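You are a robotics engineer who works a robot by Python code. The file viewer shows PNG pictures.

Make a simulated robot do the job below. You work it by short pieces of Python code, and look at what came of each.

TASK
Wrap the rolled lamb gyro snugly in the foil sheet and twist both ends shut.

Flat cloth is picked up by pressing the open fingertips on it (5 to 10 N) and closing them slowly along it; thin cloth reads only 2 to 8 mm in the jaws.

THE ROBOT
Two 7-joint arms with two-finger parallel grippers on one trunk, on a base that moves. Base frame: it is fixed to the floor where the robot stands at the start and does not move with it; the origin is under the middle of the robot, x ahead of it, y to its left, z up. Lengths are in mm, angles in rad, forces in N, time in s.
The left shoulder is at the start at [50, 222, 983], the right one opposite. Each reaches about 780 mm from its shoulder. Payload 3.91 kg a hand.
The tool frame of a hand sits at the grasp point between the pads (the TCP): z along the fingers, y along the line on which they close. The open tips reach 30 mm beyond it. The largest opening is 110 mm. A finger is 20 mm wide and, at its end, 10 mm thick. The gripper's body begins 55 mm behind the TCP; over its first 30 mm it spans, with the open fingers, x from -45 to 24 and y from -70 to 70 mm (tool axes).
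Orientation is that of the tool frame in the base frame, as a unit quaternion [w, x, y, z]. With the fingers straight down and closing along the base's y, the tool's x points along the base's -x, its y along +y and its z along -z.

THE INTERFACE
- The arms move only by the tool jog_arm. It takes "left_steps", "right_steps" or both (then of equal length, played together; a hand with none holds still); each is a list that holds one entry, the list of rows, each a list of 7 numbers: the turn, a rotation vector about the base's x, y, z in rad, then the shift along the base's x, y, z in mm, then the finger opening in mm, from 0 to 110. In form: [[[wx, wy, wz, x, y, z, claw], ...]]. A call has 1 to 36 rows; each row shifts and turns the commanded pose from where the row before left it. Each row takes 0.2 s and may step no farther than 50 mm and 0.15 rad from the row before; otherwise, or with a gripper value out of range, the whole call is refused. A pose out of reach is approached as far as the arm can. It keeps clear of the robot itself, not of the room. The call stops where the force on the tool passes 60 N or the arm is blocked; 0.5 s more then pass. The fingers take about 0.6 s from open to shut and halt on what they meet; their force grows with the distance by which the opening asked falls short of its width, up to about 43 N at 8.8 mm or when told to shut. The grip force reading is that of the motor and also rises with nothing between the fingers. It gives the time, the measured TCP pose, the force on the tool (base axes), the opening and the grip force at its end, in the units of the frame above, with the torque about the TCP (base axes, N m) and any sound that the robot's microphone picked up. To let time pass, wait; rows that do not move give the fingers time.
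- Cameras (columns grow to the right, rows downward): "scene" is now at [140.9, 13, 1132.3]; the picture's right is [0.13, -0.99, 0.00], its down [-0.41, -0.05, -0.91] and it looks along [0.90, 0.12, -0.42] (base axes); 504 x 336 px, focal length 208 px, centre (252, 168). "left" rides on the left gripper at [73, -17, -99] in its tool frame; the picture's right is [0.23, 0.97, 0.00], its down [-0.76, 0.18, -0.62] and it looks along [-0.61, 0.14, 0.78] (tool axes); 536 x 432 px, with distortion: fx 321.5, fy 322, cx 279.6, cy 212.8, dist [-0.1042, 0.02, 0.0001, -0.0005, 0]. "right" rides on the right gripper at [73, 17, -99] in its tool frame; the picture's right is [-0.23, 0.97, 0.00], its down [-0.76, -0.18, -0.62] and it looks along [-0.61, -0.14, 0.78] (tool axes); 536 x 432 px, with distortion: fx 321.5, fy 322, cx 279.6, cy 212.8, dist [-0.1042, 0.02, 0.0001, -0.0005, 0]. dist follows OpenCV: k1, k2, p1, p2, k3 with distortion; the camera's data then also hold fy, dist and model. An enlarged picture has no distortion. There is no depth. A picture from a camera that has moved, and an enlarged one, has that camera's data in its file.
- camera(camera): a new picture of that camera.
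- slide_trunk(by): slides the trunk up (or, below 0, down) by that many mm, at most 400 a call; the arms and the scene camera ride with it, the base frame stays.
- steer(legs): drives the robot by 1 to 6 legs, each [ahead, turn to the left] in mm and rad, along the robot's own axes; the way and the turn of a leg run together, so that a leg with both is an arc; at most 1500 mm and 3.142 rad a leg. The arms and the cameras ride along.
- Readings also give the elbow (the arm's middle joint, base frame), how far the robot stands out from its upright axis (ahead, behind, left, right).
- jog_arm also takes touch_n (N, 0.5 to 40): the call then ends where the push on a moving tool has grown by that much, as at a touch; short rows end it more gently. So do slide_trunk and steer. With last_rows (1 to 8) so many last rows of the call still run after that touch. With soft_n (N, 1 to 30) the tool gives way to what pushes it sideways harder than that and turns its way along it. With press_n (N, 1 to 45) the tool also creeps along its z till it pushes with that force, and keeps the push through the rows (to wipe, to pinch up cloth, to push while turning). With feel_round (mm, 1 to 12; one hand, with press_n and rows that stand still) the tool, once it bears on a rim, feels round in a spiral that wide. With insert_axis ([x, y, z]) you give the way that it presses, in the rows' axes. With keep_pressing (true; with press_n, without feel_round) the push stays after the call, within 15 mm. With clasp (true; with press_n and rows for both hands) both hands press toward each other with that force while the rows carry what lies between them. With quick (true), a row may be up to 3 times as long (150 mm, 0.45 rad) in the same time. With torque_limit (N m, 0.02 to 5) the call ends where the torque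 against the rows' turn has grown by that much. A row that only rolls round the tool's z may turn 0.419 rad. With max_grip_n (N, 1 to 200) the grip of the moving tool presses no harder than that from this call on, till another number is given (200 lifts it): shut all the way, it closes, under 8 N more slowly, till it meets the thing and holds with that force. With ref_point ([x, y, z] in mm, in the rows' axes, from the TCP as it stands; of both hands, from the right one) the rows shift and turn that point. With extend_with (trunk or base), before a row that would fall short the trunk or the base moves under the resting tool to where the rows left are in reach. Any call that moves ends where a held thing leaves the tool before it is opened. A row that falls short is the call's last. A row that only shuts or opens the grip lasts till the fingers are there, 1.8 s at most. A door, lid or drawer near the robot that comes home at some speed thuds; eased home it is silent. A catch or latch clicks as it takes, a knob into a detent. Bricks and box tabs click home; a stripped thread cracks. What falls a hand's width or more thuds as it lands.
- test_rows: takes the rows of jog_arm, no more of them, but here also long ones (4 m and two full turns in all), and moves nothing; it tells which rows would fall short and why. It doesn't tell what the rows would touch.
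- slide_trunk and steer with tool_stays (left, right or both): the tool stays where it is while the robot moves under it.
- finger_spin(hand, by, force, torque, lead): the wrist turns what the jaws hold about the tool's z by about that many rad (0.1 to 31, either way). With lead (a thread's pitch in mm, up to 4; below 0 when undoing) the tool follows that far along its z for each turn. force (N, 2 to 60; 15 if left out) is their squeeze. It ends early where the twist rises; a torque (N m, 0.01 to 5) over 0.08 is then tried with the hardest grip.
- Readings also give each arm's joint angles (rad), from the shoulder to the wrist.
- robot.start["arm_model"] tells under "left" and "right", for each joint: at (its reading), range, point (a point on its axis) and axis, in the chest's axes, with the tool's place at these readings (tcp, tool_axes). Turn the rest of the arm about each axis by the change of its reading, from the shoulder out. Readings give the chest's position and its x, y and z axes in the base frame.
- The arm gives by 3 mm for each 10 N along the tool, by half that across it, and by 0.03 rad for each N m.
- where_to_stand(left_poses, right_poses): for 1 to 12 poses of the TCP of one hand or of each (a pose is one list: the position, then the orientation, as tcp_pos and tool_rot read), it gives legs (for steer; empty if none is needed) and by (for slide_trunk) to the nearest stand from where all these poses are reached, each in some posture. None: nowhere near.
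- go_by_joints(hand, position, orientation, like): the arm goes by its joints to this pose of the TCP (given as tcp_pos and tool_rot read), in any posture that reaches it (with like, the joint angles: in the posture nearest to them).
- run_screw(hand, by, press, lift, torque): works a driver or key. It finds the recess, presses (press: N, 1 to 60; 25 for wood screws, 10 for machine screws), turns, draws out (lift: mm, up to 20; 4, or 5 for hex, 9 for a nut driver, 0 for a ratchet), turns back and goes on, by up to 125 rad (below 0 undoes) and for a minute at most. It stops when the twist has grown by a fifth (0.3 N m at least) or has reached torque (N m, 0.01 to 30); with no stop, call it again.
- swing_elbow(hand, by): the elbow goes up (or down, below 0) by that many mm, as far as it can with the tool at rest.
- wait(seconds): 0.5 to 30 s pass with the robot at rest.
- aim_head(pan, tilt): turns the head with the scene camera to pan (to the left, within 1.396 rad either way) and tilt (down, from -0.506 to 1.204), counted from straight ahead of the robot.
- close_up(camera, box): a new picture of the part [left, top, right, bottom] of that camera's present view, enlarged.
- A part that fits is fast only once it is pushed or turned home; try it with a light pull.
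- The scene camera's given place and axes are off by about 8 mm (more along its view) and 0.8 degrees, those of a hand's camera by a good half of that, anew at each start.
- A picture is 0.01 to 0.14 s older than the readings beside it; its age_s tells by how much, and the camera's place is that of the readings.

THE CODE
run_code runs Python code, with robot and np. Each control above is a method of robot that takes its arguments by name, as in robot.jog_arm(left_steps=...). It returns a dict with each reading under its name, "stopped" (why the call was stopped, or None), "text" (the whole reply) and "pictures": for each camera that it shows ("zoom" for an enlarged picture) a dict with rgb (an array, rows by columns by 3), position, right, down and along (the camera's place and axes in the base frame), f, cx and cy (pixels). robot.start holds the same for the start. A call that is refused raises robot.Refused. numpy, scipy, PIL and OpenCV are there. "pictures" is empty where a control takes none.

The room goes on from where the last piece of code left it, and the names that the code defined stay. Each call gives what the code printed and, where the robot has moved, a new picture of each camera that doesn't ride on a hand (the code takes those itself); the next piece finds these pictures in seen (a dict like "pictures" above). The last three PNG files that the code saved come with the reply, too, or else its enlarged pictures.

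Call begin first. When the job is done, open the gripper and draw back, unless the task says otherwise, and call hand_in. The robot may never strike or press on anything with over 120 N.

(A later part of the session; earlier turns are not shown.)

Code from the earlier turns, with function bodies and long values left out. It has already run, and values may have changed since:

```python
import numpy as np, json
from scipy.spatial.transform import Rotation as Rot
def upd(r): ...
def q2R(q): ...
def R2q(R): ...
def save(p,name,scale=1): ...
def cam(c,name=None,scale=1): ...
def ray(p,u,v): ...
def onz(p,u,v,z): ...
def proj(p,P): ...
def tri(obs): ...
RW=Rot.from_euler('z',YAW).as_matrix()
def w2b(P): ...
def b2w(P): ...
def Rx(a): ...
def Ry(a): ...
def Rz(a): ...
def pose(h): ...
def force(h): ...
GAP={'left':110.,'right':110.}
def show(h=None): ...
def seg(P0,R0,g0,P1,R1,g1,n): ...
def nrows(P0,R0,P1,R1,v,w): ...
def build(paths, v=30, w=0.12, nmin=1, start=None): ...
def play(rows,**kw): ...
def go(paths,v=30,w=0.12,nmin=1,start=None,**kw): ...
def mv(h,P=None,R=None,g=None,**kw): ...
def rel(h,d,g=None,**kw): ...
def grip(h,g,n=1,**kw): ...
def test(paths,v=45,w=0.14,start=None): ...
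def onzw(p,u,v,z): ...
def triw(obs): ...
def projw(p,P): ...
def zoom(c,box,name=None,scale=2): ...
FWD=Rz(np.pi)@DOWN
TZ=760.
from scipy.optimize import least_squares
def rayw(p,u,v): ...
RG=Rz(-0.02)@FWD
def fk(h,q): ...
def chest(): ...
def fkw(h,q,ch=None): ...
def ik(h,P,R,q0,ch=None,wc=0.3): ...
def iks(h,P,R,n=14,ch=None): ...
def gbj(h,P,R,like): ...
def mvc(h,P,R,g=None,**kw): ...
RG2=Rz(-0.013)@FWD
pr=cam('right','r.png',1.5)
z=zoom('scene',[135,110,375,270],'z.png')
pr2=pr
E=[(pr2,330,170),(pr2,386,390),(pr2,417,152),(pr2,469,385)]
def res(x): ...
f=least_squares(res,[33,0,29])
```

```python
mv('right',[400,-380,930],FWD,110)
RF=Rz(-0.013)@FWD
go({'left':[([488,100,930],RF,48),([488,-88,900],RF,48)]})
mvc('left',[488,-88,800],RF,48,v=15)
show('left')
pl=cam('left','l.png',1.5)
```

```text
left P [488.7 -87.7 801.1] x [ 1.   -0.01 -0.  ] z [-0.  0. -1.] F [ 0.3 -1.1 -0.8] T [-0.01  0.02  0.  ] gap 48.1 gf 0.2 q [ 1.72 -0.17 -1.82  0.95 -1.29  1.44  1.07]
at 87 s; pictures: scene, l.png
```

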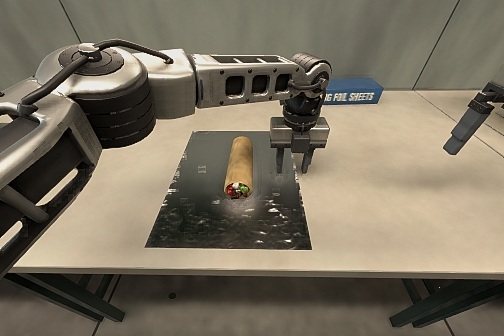

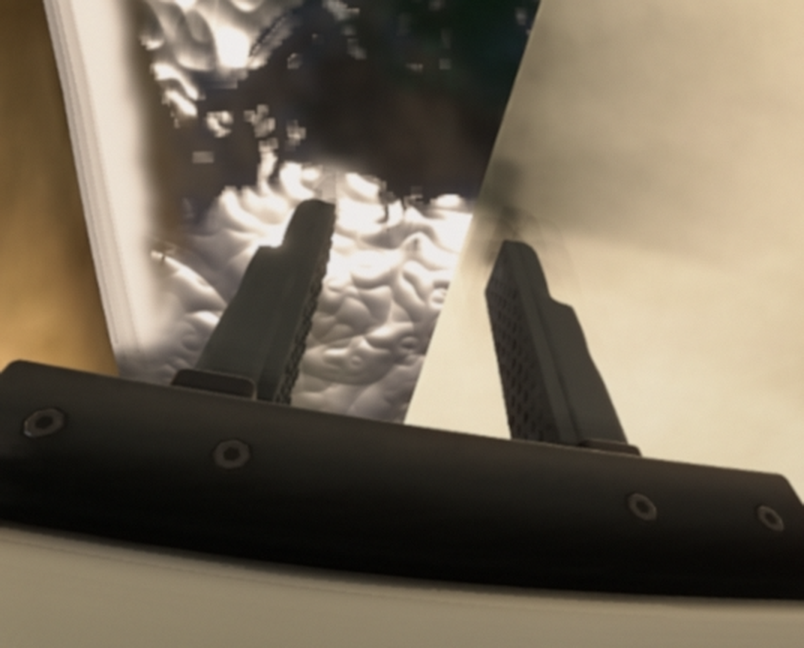

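```python
rel('left',[0,0,-7],v=3)
r=play({'left':[[0,0,0,0,0,0,48]]*8},press_n=6); show('left')
def pinch(h,g1,n,dirv,press=6):
    g0=GAP[h]; d=RW@np.array(dirv,float)*(g0-g1)/2/n
    return play({h:[[0,0,0,*d,g0+(g1-g0)*(i+1)/n] for i in range(n)]},press_n=press)
r=pinch('left',24,8,[0,1,0]); show('left')
pl=cam('left','l.png',1.5)
z=zoom('scene',[190,120,340,260],'z.png')
```

```text
left P [488.9 -87.3 790.9] x [ 1.   -0.01  0.  ] z [ 0.    0.01 -1.  ] F [-0.2 -0.6  7.1] T [ 0.17 -0.01  0.03] gap 48.1 gf 0.2 q [ 1.7  -0.17 -1.83  0.95 -1.3   1.43  1.08]
left P [488.2 -75.7 791.8] x [ 1.   -0.01  0.  ] z [ 0.  0. -1.] F [ 0.7 -0.6  6.1] T [ 0.04  0.03 -0.02] gap 23.6 gf 0.0 q [ 1.71 -0.12 -1.83  1.01 -1.3   1.42  1.09]
at 92 s; pictures: scene, l.png, z.png
```

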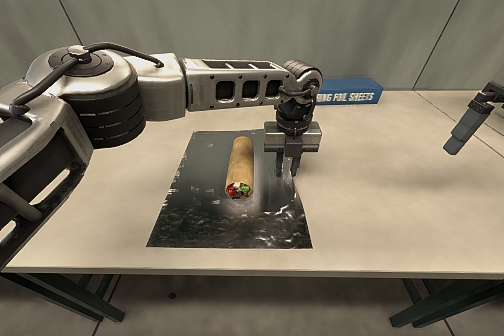

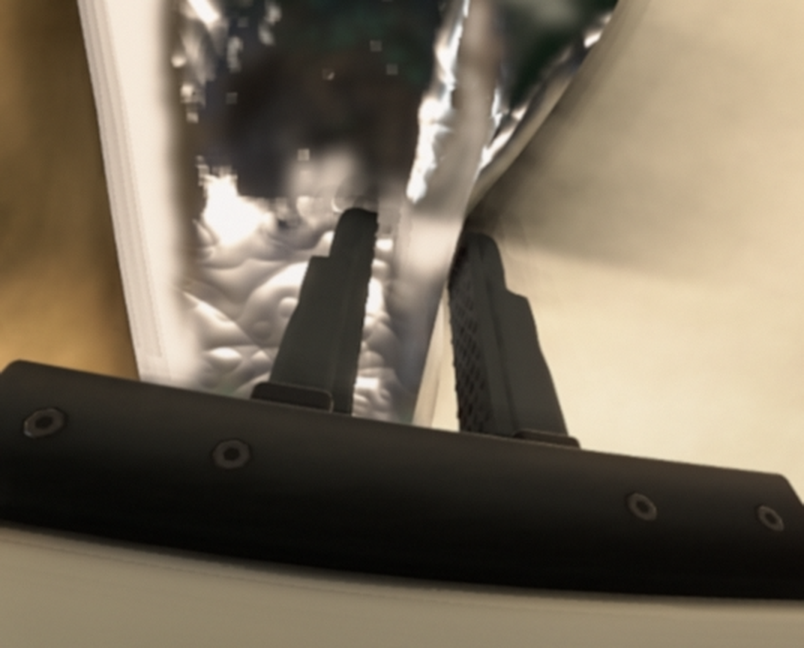

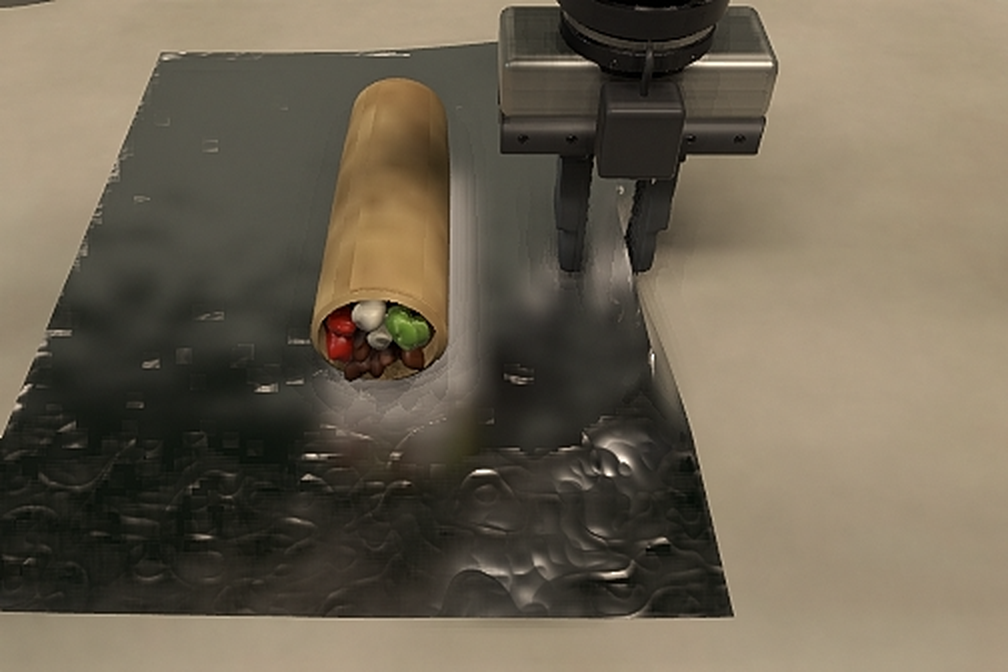

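```python
r=pinch('left',0,8,[0,1,0]); show('left')
grip('left',0,n=3); show('left')
pl=cam('left','l0.png',1.5)
P,R=pose('left')
mv('left',P+[0,4,20],RF,v=4); show('left')
pl=cam('left','l.png',1.5)
z=zoom('scene',[170,120,340,260],'z.png')
```

```text
left P [487.8 -63.1 791.8] x [ 1.   -0.01 -0.  ] z [-0.  0. -1.] F [-0.1 -1.1  5.9] T [ 0.04 -0.01 -0.03] gap 1.5 gf 43.0 q [ 1.72 -0.08 -1.83  1.06 -1.31  1.41  1.09]
left P [487.8 -63.2 791.8] x [ 1.   -0.01 -0.  ] z [-0.  0. -1.] F [-0.4 -0.5  5.9] T [-0.01  0.   -0.02] gap 1.5 gf 42.5 q [ 1.72 -0.08 -1.83  1.06 -1.31  1.41  1.09]
left P [487.5 -58.3 807.2] x [ 1.   -0.01 -0.01] z [-0.01  0.   -1.  ] F [-0.4  0.  -0.5] T [ 0.01 -0.01  0.01] gap 1.5 gf 43.2 q [ 1.75 -0.06 -1.81  1.08 -1.29  1.44  1.09]
at 97 s; pictures: scene, l0.png, l.png, z.png
```

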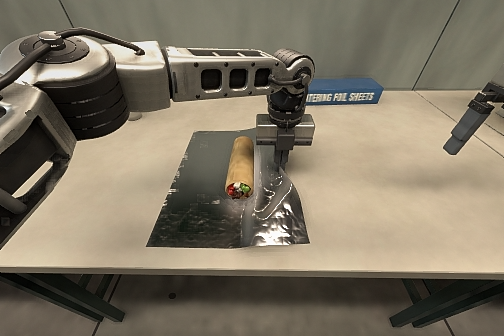

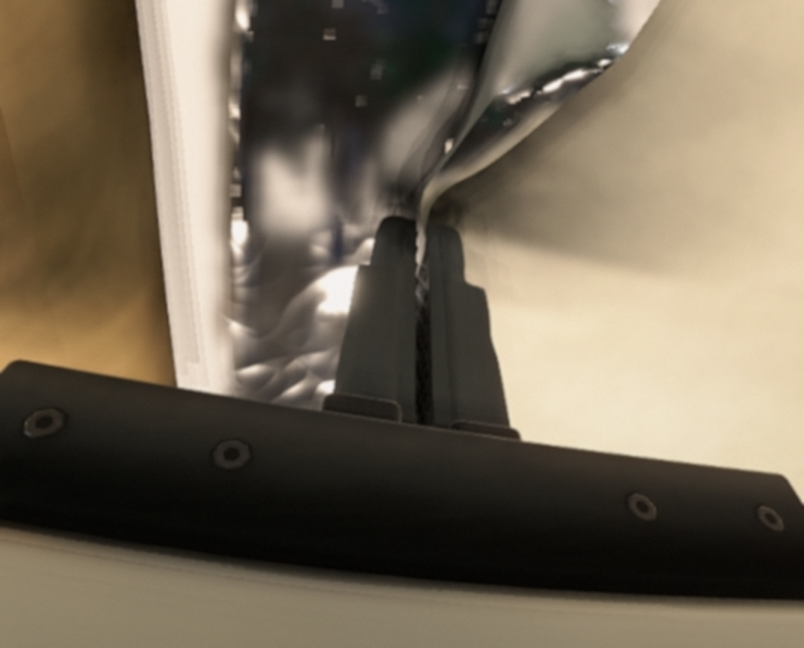

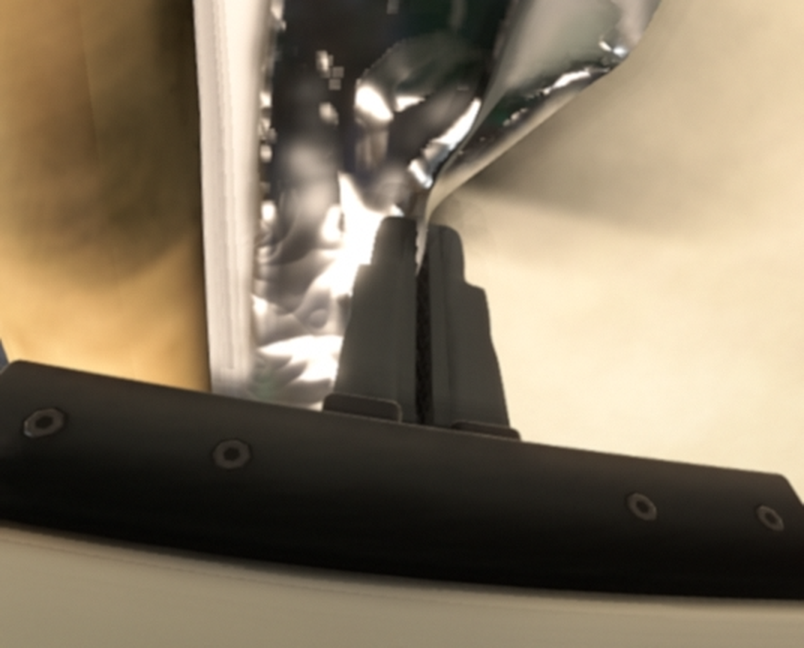

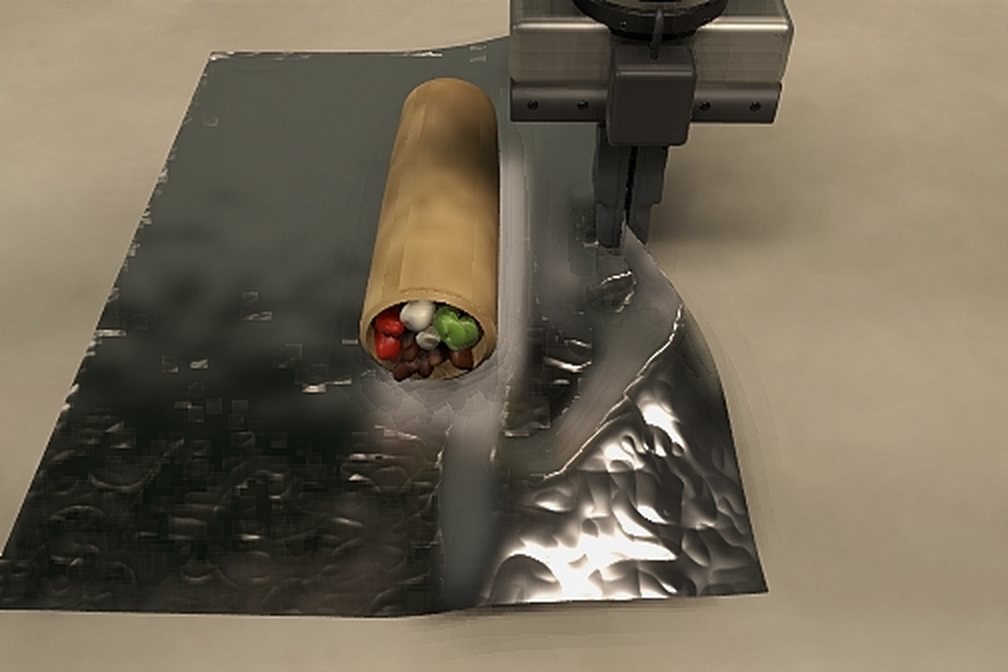

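```python
def inv(phi,L,yc=33,r=30.5,th=0,X=488):
    C=np.array([yc,TZ+r]); T=C+r*np.array([-np.sin(phi),-np.cos(phi)]); d=np.array([-np.cos(phi),np.sin(phi)])
    tip=T+(L-r*phi)*d; R=Rx(-th)@RF
    return np.array([X,tip[0],tip[1]])-30*R[:,2],R
D=np.pi/180
go({'left':[(*inv(a*D,96),0) for a in (30,45,60,75,90,105)]},v=5)
show('left')
pl=cam('left','l.png',1.5)
z=zoom('scene',[160,110,340,260],'z.png')
```

```text
left P [489.4  12.8 867.9] x [ 1.   -0.01  0.  ] z [ 0.   -0.01 -1.  ] F [-0.9  0.1 -0.6] T [0.01 0.04 0.02] gap 1.5 gf 43.2 q [ 1.86  0.18 -1.76  1.29 -1.25  1.52  1.06]
at 103 s; pictures: scene, l.png, z.png
```

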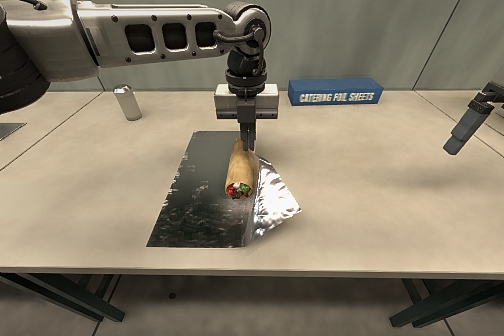

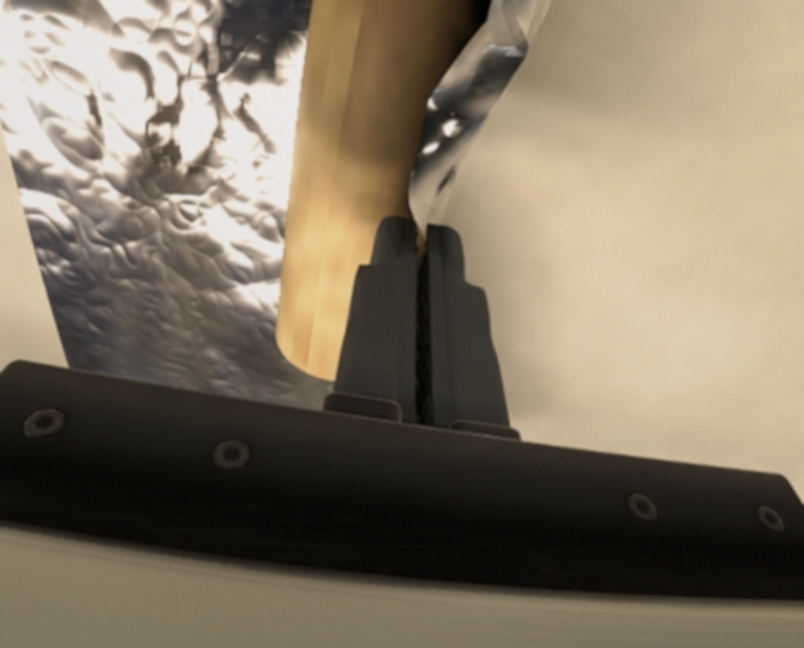

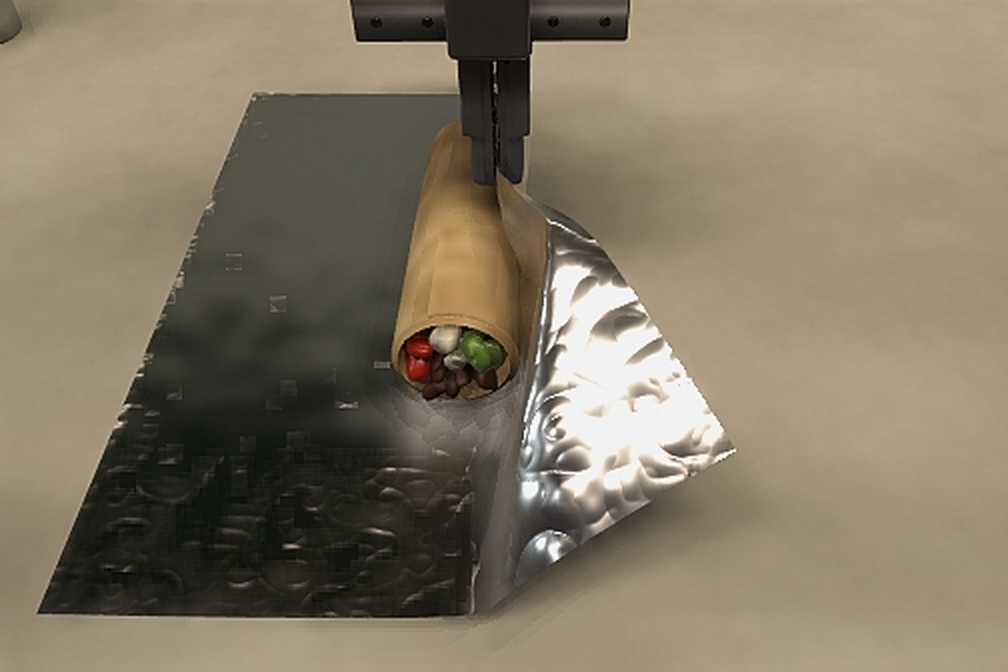

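```python
def lookpose(h,campos,target,up=(0,0,1),roll=0):
    # tool pose that puts the hand camera at campos looking at target; picture up = up
    s=1 if h=='right' else -1
    al=np.array([-0.61,-0.14*s,0.78]); dn=np.array([-0.76,-0.18*s,-0.62]); al/=np.linalg.norm(al); dn-=al*(al@dn); dn/=np.linalg.norm(dn); rt=np.cross(dn,al)
    A=np.array(target,float)-np.array(campos,float); A/=np.linalg.norm(A); Dn=-np.array(up,float); Dn-=A*(A@Dn); Dn/=np.linalg.norm(Dn); Rt=np.cross(Dn,A)
    R=np.stack([Rt,Dn,A],1)@np.stack([rt,dn,al],1).T
    return np.array(campos,float)-R@np.array([73,17*s,-99.]),R
# camera on the right, fingers nearly down, camera side pointing to -Y
Rr=Rx(0.25)@Rz(-np.pi/2)@FWD
test({'right':[([490,-200,900],Rr,110)]})
Rr2=Rx(1.0)@Rz(np.pi/2)@FWD
test({'right':[([490,-200,880],Rr2,110)]})
```

```text
every row is in reach
every row is in reach
at 103 s; pictures: scene
```

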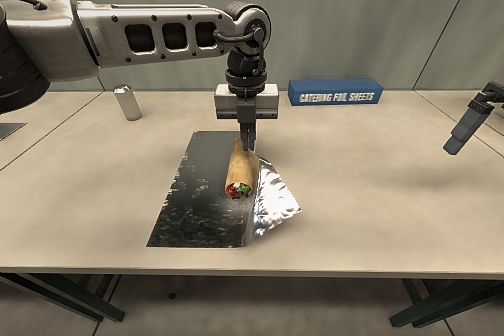

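```python
RS=Rx(1.57)@Rz(np.pi/2)@FWD
go({'right':[([490,-250,900],Rr2,110),([490,-160,890],RS,110)]})
show('right')
pr=cam('right','r.png',1.8)
```

```text
right P [ 490.6 -161.4  890.9] x [ 0. -0.  1.] z [0. 1. 0.] F [0.  0.4 0.2] T [-0.02 -0.02  0.02] gap 109.5 gf 0.1 q [ 1.26  0.98 -1.41  1.43 -0.09  1.13 -1.71]
at 107 s; pictures: scene, r.png
```

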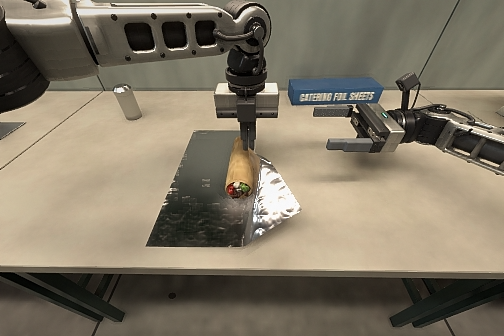

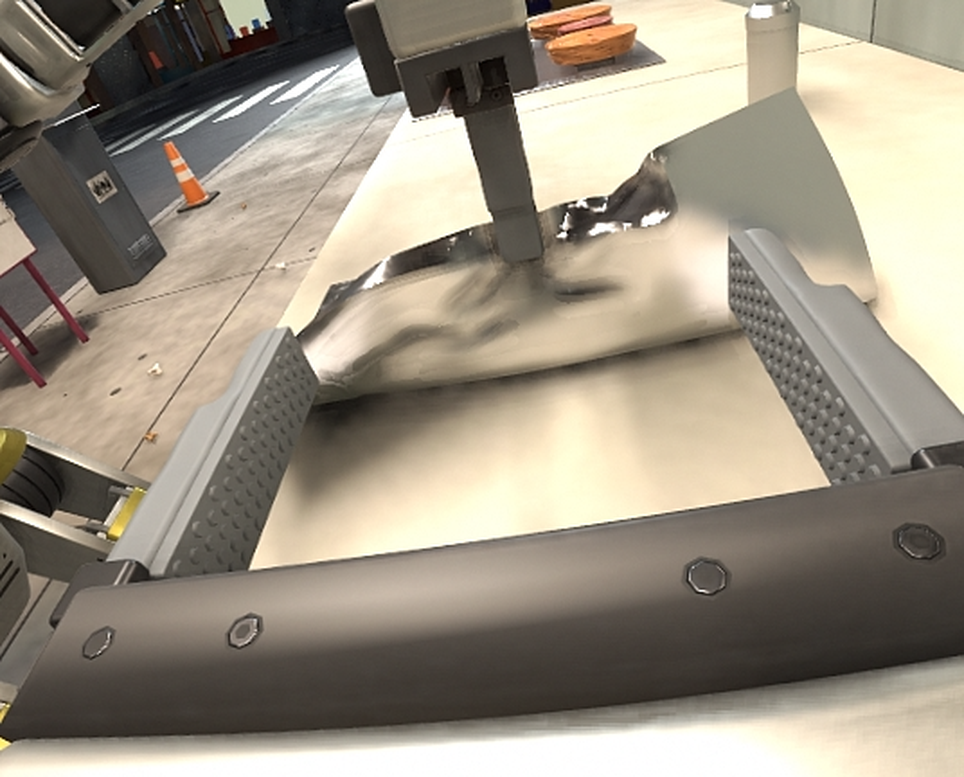

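```python
def tipP(tip,R): return np.array(tip,float)-30*R[:,2]
RS2=Rx(1.25)@Rz(np.pi/2)@FWD
pth={'right':[(tipP([365,-140,830],RS2),RS2,60),(tipP([365,-110,792],RS2),RS2,60),(tipP([365,-60,795],RS2),RS2,60),(tipP([365,-25,815],RS2),RS2,60),(tipP([365,-5,835],RS2),RS2,60)]}
test(pth)
go({'right':pth['right'][:2]},v=20)
pr=cam('right','r0.png',1.5)
go({'right':pth['right'][2:]},v=8)
show()
pr=cam('right','r.png',1.5)
z=zoom('scene',[160,110,340,260],'z.png')
```

```text
every row is in reach
left P [489.3  12.6 868. ] x [ 1.   -0.01  0.  ] z [ 0.   -0.01 -1.  ] F [ 0.7 -1.2  0.1] T [-0.   -0.03 -0.01] gap 1.5 gf 42.6 q [ 1.87  0.18 -1.76  1.29 -1.25  1.52  1.06]
right P [366.5 -34.5 845.2] x [0.   0.31 0.95] z [ 0.    0.95 -0.31] F [0.  0.1 0.1] T [ 0.03 -0.02  0.  ] gap 57.6 gf 0.0 q [ 1.41  1.   -1.67  2.1  -0.59  0.47 -1.28]
at 114 s; pictures: scene, r0.png, r.png, z.png
```

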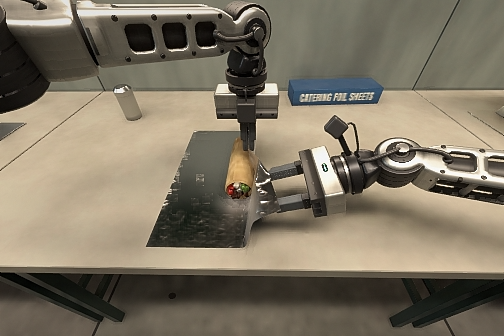

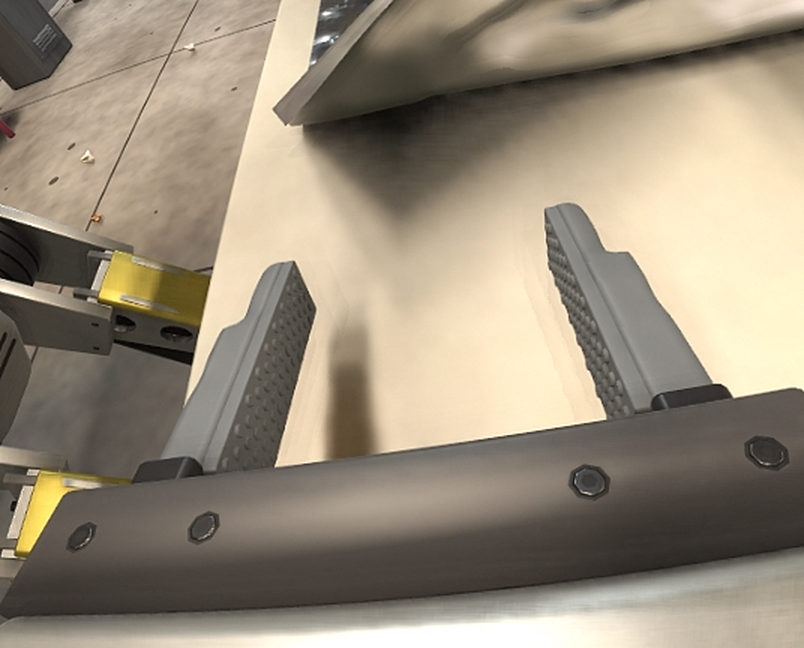

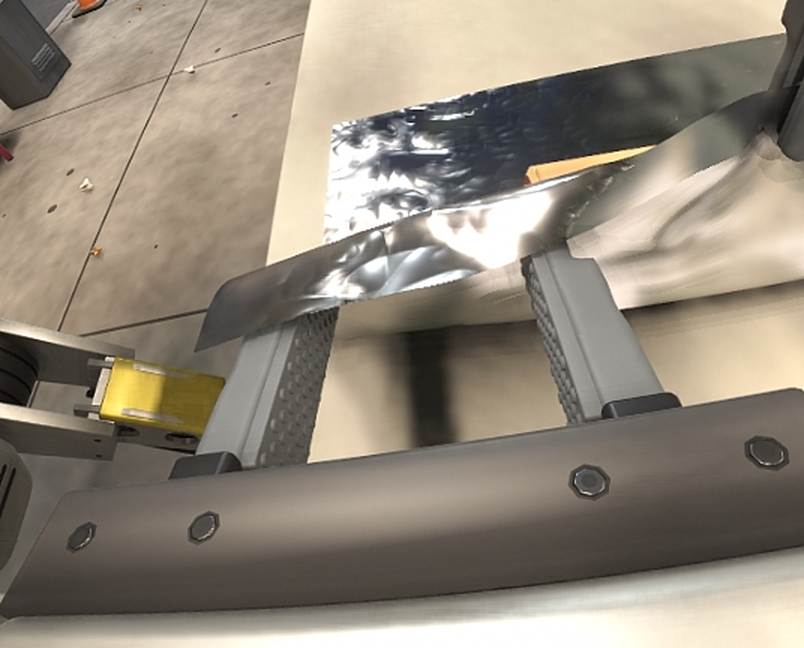

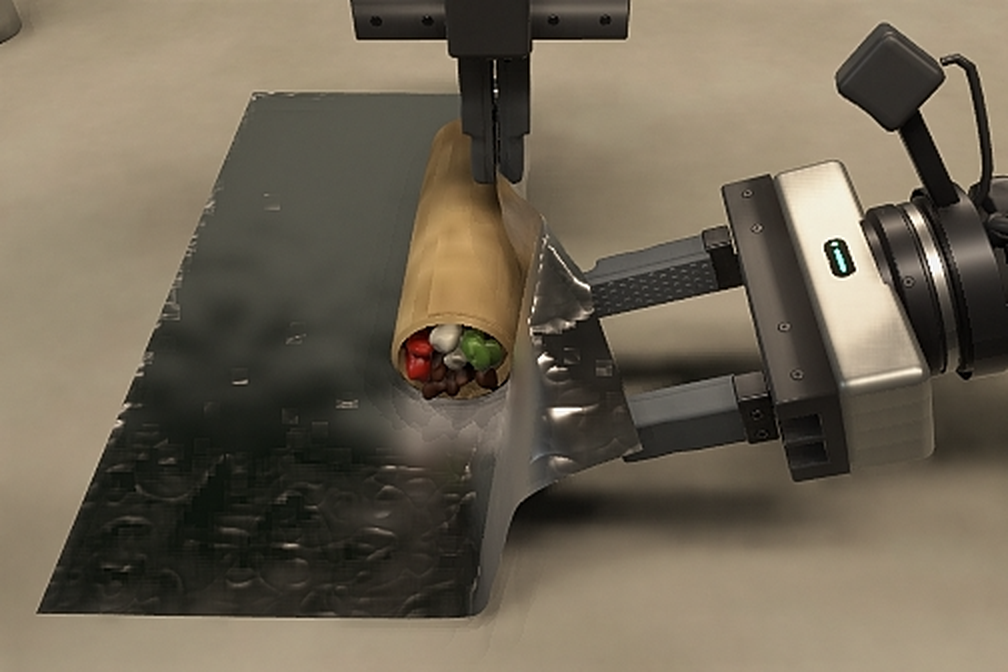

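```python
go({'right':[(tipP([365,-3,855],RS2),RS2,60),(tipP([362,3,872],RS2),RS2,60),(tipP([360,12,880],RS2),RS2,60)]},v=6)
show('right')
pr=cam('right','r.png',1.5)
z=zoom('scene',[160,110,340,260],'z.png')
```

```text
right P [359.7 -15.2 886.9] x [0.   0.32 0.95] z [-0.    0.95 -0.32] F [ 0.1 -0.4  0.7] T [0.02 0.03 0.  ] gap 60.0 gf 0.1 q [ 1.56  0.96 -1.71  2.15 -0.62  0.42 -1.12]
at 118 s; pictures: scene, r.png, z.png
```

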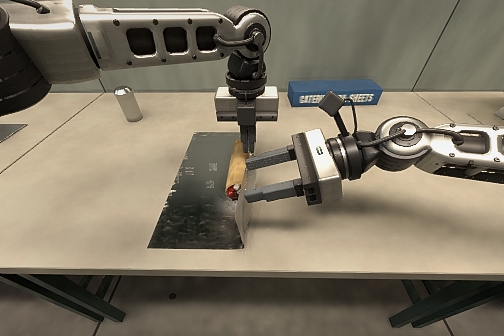

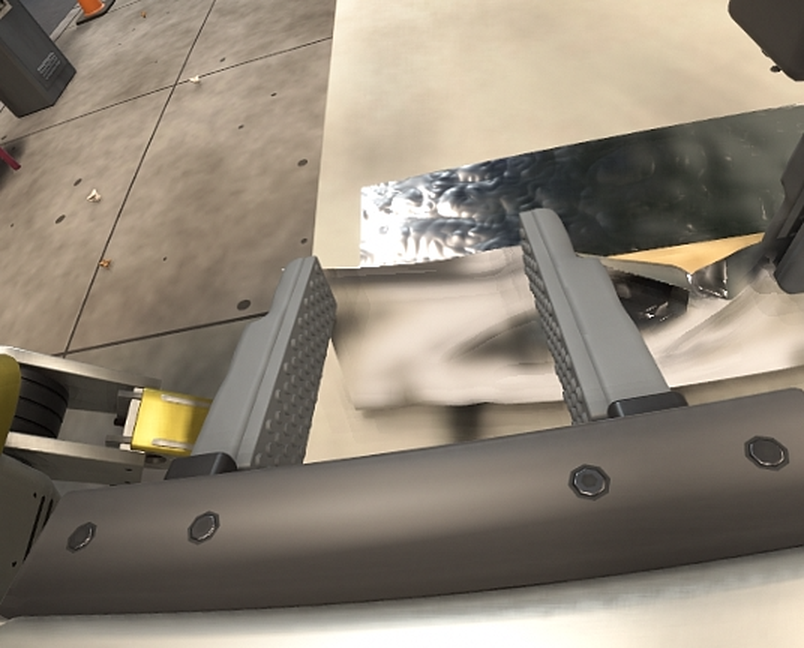

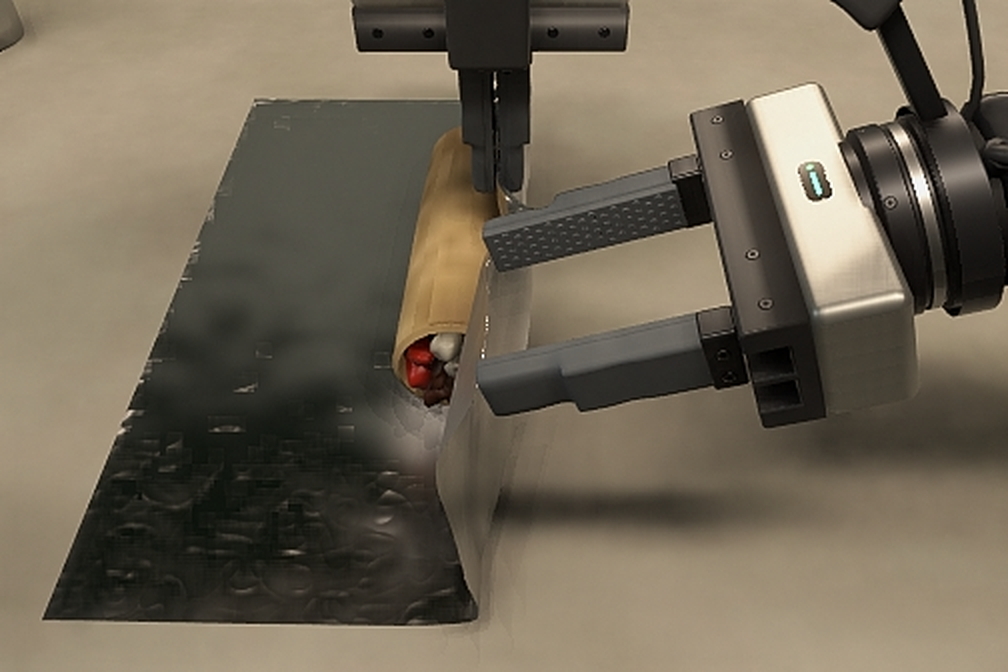

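```python
go({'right':[(tipP([365,-70,880],RS2),RS2,60)]},v=15)
grip('left',16,n=4)
rel('left',[0,0,50],v=10)
mv('left',[470,200,930],RF,110)
go({'right':[(tipP([488,-70,860],RS2),RS2,110)]},v=25)
show()
pr=cam('right','r.png',1.5)
z=zoom('scene',[160,110,340,260],'z.png')
```

```text
left P [467.8 200.  929. ] x [ 1.   -0.01  0.01] z [ 0.01 -0.01 -1.  ] F [-0.9  0.3  0.9] T [0.01 0.02 0.03] gap 109.9 gf 0.0 q [ 2.    0.72 -1.76  1.59 -1.25  1.66  0.85]
right P [488.9 -98.5 869.3] x [-0.01  0.32  0.95] z [ 0.    0.95 -0.32] F [ 0.1 -0.4  0.1] T [-0.01  0.01 -0.04] gap 110.1 gf 0.1 q [ 1.41  0.89 -1.54  1.55 -0.43  0.91 -1.45]
at 126 s; pictures: scene, r.png, z.png
```

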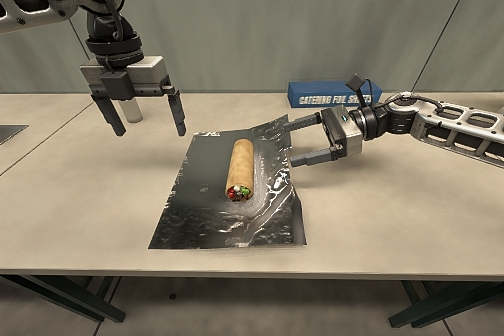

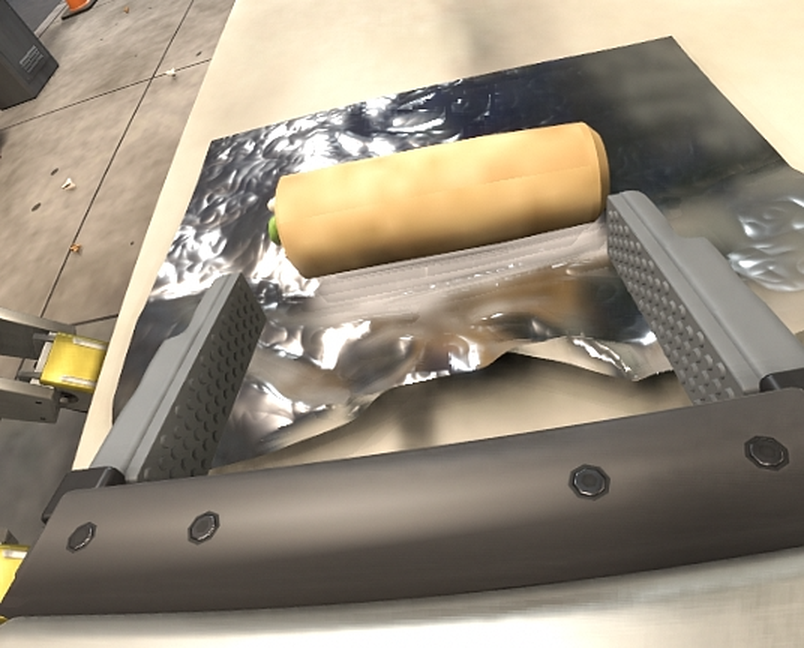

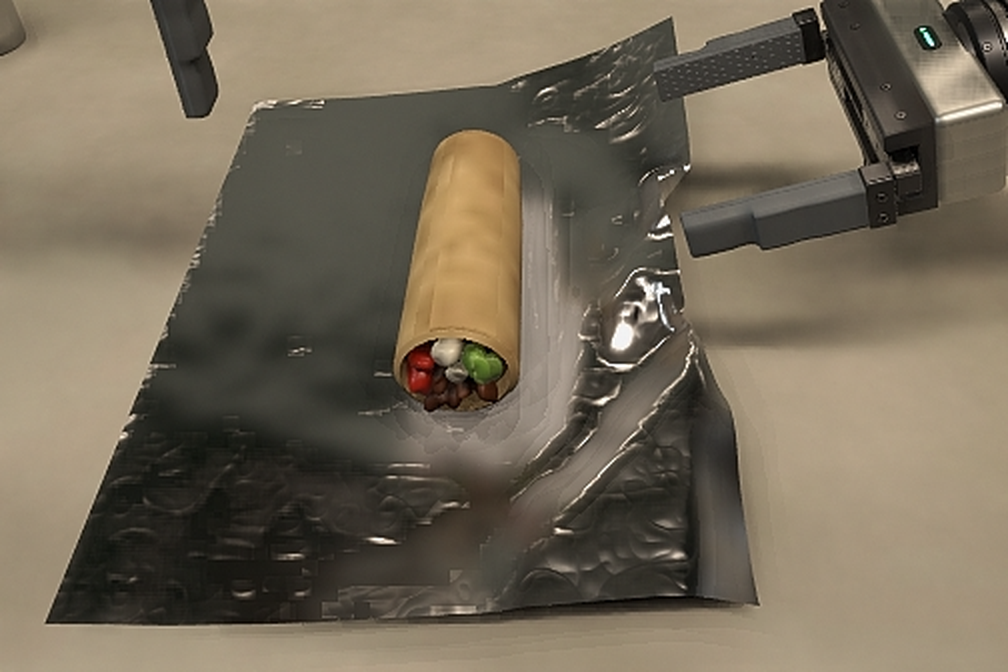

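```python
prA=pr; zA=z
RS3=Rx(1.57)@Rz(np.pi/2)@FWD
go({'right':[([488,-200,870],RS3,110),([488,-230,835],RS3,110)]},v=25)
show('right')
prB=cam('right','r.png',1.8)
zB=zoom('scene',[160,110,340,260],'z.png')
```

```text
right P [ 486.6 -229.3  835.4] x [0.01 0.   1.  ] z [ 0.  1. -0.] F [-1.1  0.   0.3] T [ 0.03  0.01 -0.05] gap 110.1 gf 0.1 q [ 1.11  1.   -1.37  1.23 -0.11  1.35 -1.83]
at 128 s; pictures: scene, r.png, z.png
```

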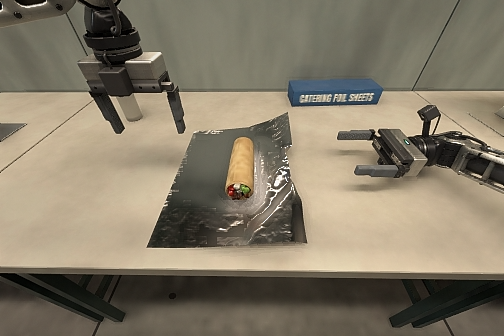

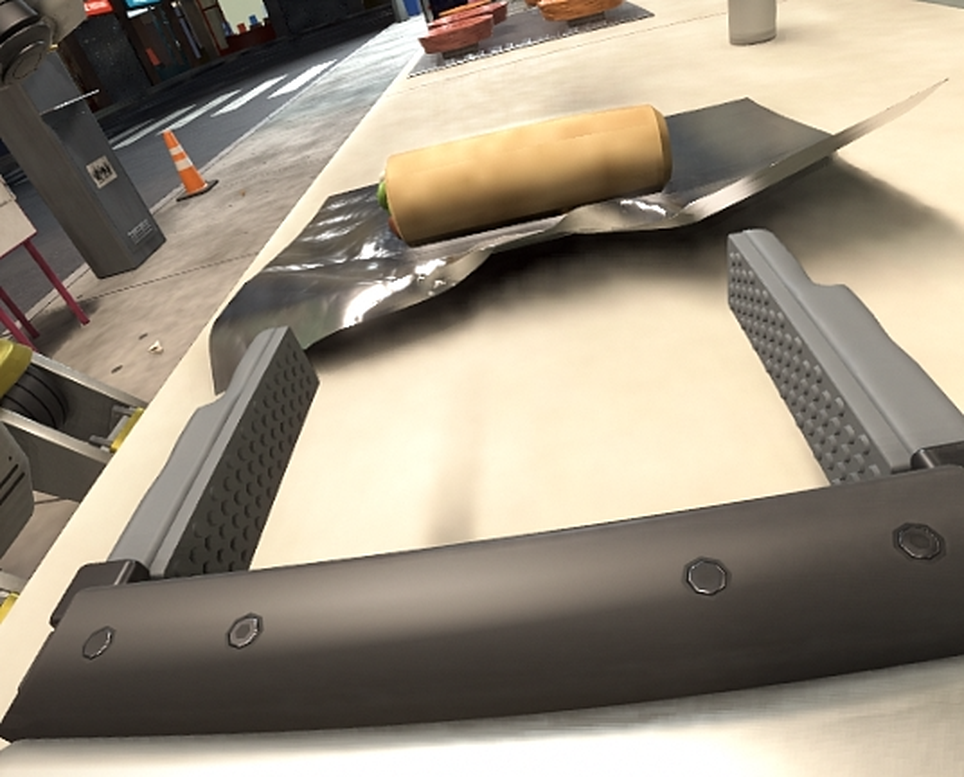

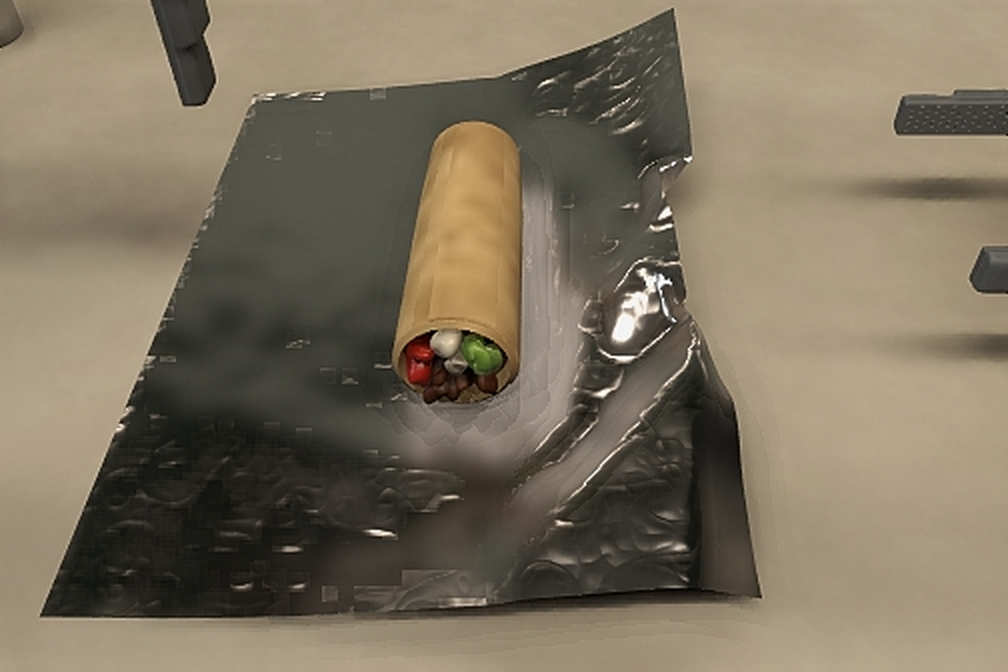

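```python
print(triw([(prB,575/1.8,235/1.8),(prA,508/1.5,352/1.5)]))
print(triw([(prB,492/1.8,253/1.8),(prA,392/1.5,392/1.5)]))
print(triw([(prB,690/1.8,222/1.8),(prA,637/1.5,380/1.5)]))
print(triw([(prB,948/1.8,78/1.8),(zB,674/2,9/2)]))
print(triw([(prB,690/1.8,222/1.8),(zB,692/2,160/2)]))
print('left corners',onzw(prA,211/1.5,139/1.5,TZ),onzw(prA,671/1.5,36/1.5,TZ))
print('gyro ends',onzw(prA,283/1.5,225/1.5,TZ+30),onzw(prA,606/1.5,168/1.5,TZ+30))
```

```text
(array([509.69, -69.42, 787.66]), array([0.2, 0.2]))
(array([465.7 , -83.36, 795.29]), array([4.9, 4.9]))
(array([556.9 , -93.89, 793.84]), array([1.3, 1.3]))
(array([657.59, -97.74, 830.45]), array([4.9, 4.9]))
(array([554.5 , -98.04, 791.98]), array([4.8, 4.8]))
left corners [302.02 193.22 760.  ] [681.18 187.79 760.  ]
gyro ends [399.37  33.66 790.  ] [578.5   25.73 790.  ]
at 128 s; pictures: none, as the robot has not moved
```

```python
def fitcyl(E,x0,X=488,fixr=None):
    def res(x):
        y,a,r,zc=x; A=np.array([X,y,zc]); t=np.array([np.cos(a),np.sin(a),0]); out=[]
        for p,u,v in E:
            o,d=rayw(p,u,v); n=np.cross(d,t); n/=np.linalg.norm(n); out.append(abs((o-A)@n)-r)
        out.append(zc-r-TZ-1)
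        if fixr: out.append(r-fixr)
        return out
    f=least_squares(res,x0); print(f.x.round(3),np.round(f.fun,1)); return f.x
E=[(prA,u/1.5,v/1.5) for u,v in [(290,174),(585,122),(305,276),(595,217)]]+[(prB,u/1.8,v/1.8) for u,v in [(395,155),(648,104),(412,244),(655,190)]]
x=fitcyl(E,[30,0,29,790]); print(x[1])
def RR(t,yaw=-0.02): return Rz(yaw)@Rx(t)@Rz(np.pi/2)@FWD      # right hand, fingers toward +Y, t from the vertical
def RL(t,yaw=-0.02): return Rz(yaw)@Rx(-t)@Rz(-np.pi/2)@FWD    # left hand, fingers toward -Y
def corner(c,R,sx=-1): return np.array(c,float)-30*R[:,2]-sx*10*R[:,0]   # TCP for the tip's lower (sx=-1) or upper corner at c
test({'right':[(corner([510,-140,764],RR(1.1)),RR(1.1),70),(corner([510,-50,764],RR(1.1)),RR(1.1),70),(corner([488,-5,800],RR(1.3)),RR(1.3),110),(corner([488,30,823],RR(1.57)),RR(1.57),110),(corner([488,140,821],RR(1.57)),RR(1.57),110)]})
test({'left':[(corner([488,150,850],RL(0.8)),RL(0.8),110),(corner([488,90,765],RL(0.8)),RL(0.8),110),(corner([488,220,765],RL(0.8)),RL(0.8),110)]})
```

```text
[ 30.19  -0.02  26.66 788.43] [ 1.9 -2.2  2.2 -2.   2.4 -2.2  0.2 -1.1  0.8]
-0.023750920642227315
every row is in reach
every row is in reach
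at 128 s; pictures: scene
```

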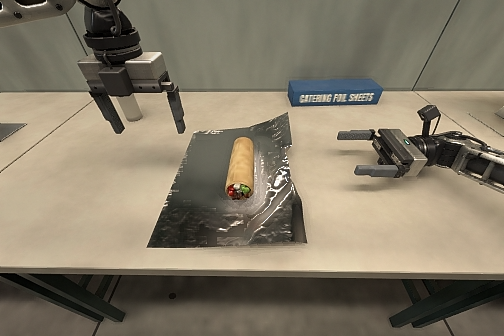

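```python
R1=RR(1.1)
go({'right':[(corner([512,-150,790],R1),R1,70),(corner([512,-125,765],R1),R1,70)]},v=20)
mvc('right',corner([512,-120,763],R1),R1,70); show('right')
mv('right',corner([512,-60,763],R1),R1,70,v=8); show('right')
pr=cam('right','r0.png',1.5)
go({'right':[(corner([505,-55,800],R1,1),R1,80),(corner([488,-45,825],RR(1.25),1),RR(1.25),110),(corner([484,-25,845],RR(1.4),1),RR(1.4),110),(corner([484,0,855],RR(1.5),1),RR(1.5),110)]},v=6)
show('right')
pr=cam('right','r.png',1.5)
z=zoom('scene',[160,100,340,260],'z.png')
```

```text
right P [ 511.1 -141.8  785. ] x [0.01 0.45 0.89] z [ 0.02  0.89 -0.45] F [ 0.1 -0.5  0.4] T [-0.01  0.02 -0.04] gap 70.9 gf 0.0 q [ 1.33  0.86 -1.58  1.36 -0.53  1.   -1.53]
right P [511.5 -82.7 785.7] x [0.01 0.45 0.89] z [ 0.01  0.89 -0.45] F [-0.   0.8 -0.4] T [-0.   -0.01  0.01] gap 67.7 gf 0.1 q [ 1.34  0.75 -1.59  1.4  -0.58  0.88 -1.44]
right P [482.9 -30.4 846.6] x [0.   0.07 1.  ] z [ 0.02  1.   -0.07] F [-1.1  0.1 -0.6] T [ 0.02 -0.01  0.03] gap 110.0 gf 0.0 q [ 1.15  0.75 -1.37  1.55 -0.3   0.77 -1.63]
at 137 s; pictures: scene, r0.png, r.png, z.png
```

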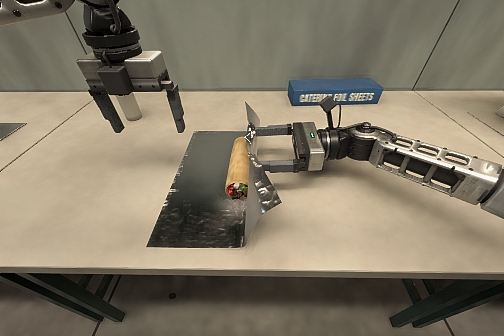

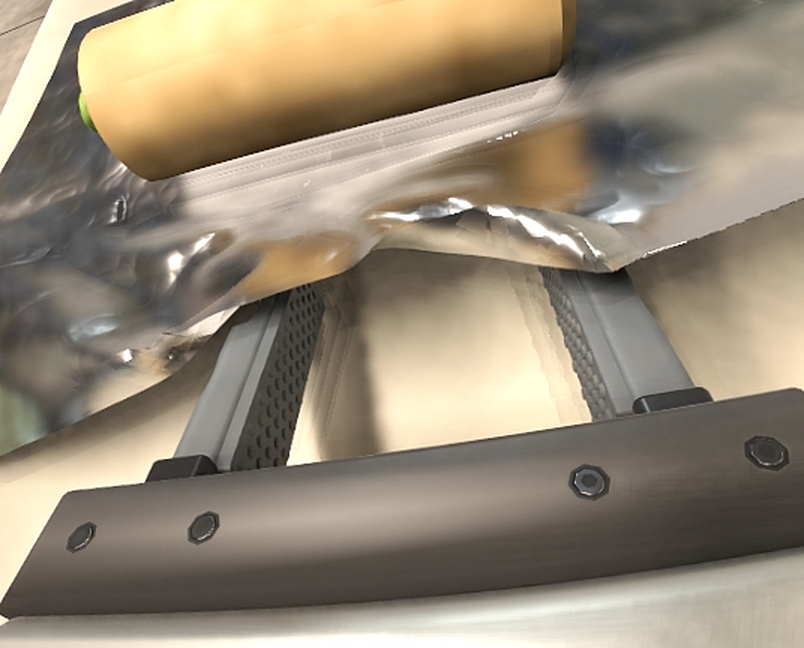

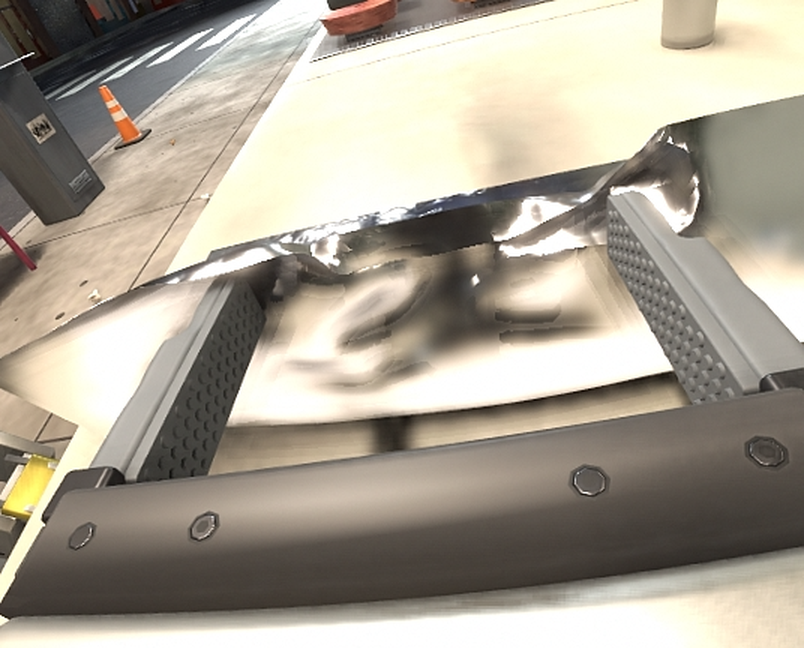

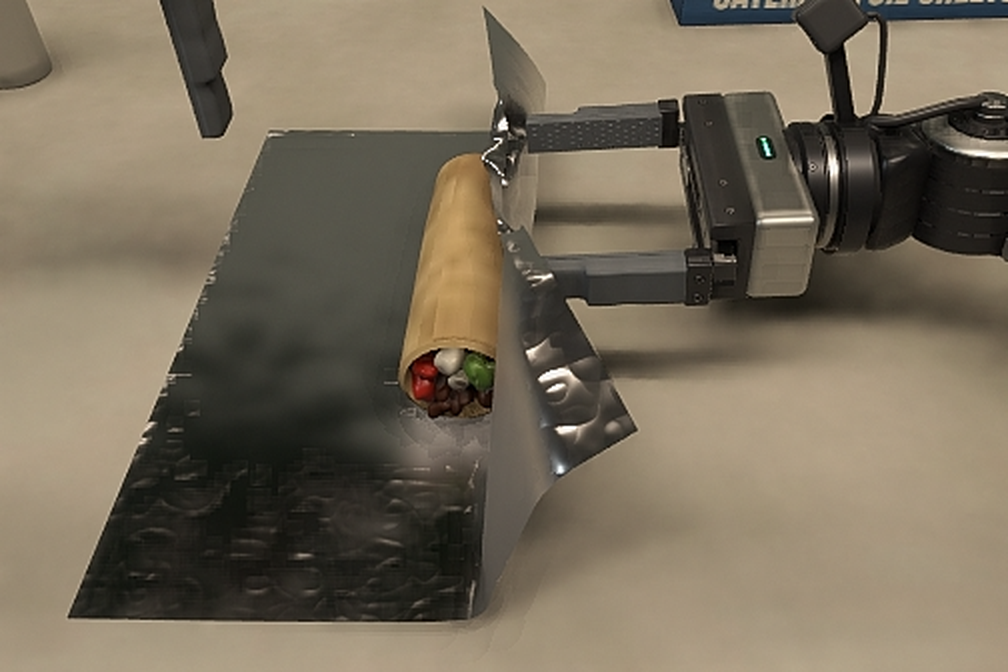

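```python
RH=RR(1.55)
go({'right':[(corner([484,15,838],RH),RH,110),(corner([484,30,833],RH),RH,110),(corner([484,42,825],RH),RH,110)]},v=4)
show('right')
pr=cam('right','r.png',1.5)
z=zoom('scene',[160,100,340,260],'z.png')
```

```text
right P [484.6  13.9 837.2] x [-0.01  0.02  1.  ] z [ 0.02  1.   -0.02] F [ 0.  -0.6 -0.6] T [0.03 0.02 0.01] gap 110.0 gf 0.1 q [ 1.1   0.63 -1.34  1.5  -0.31  0.71 -1.68]
at 140 s; pictures: scene, r.png, z.png
```

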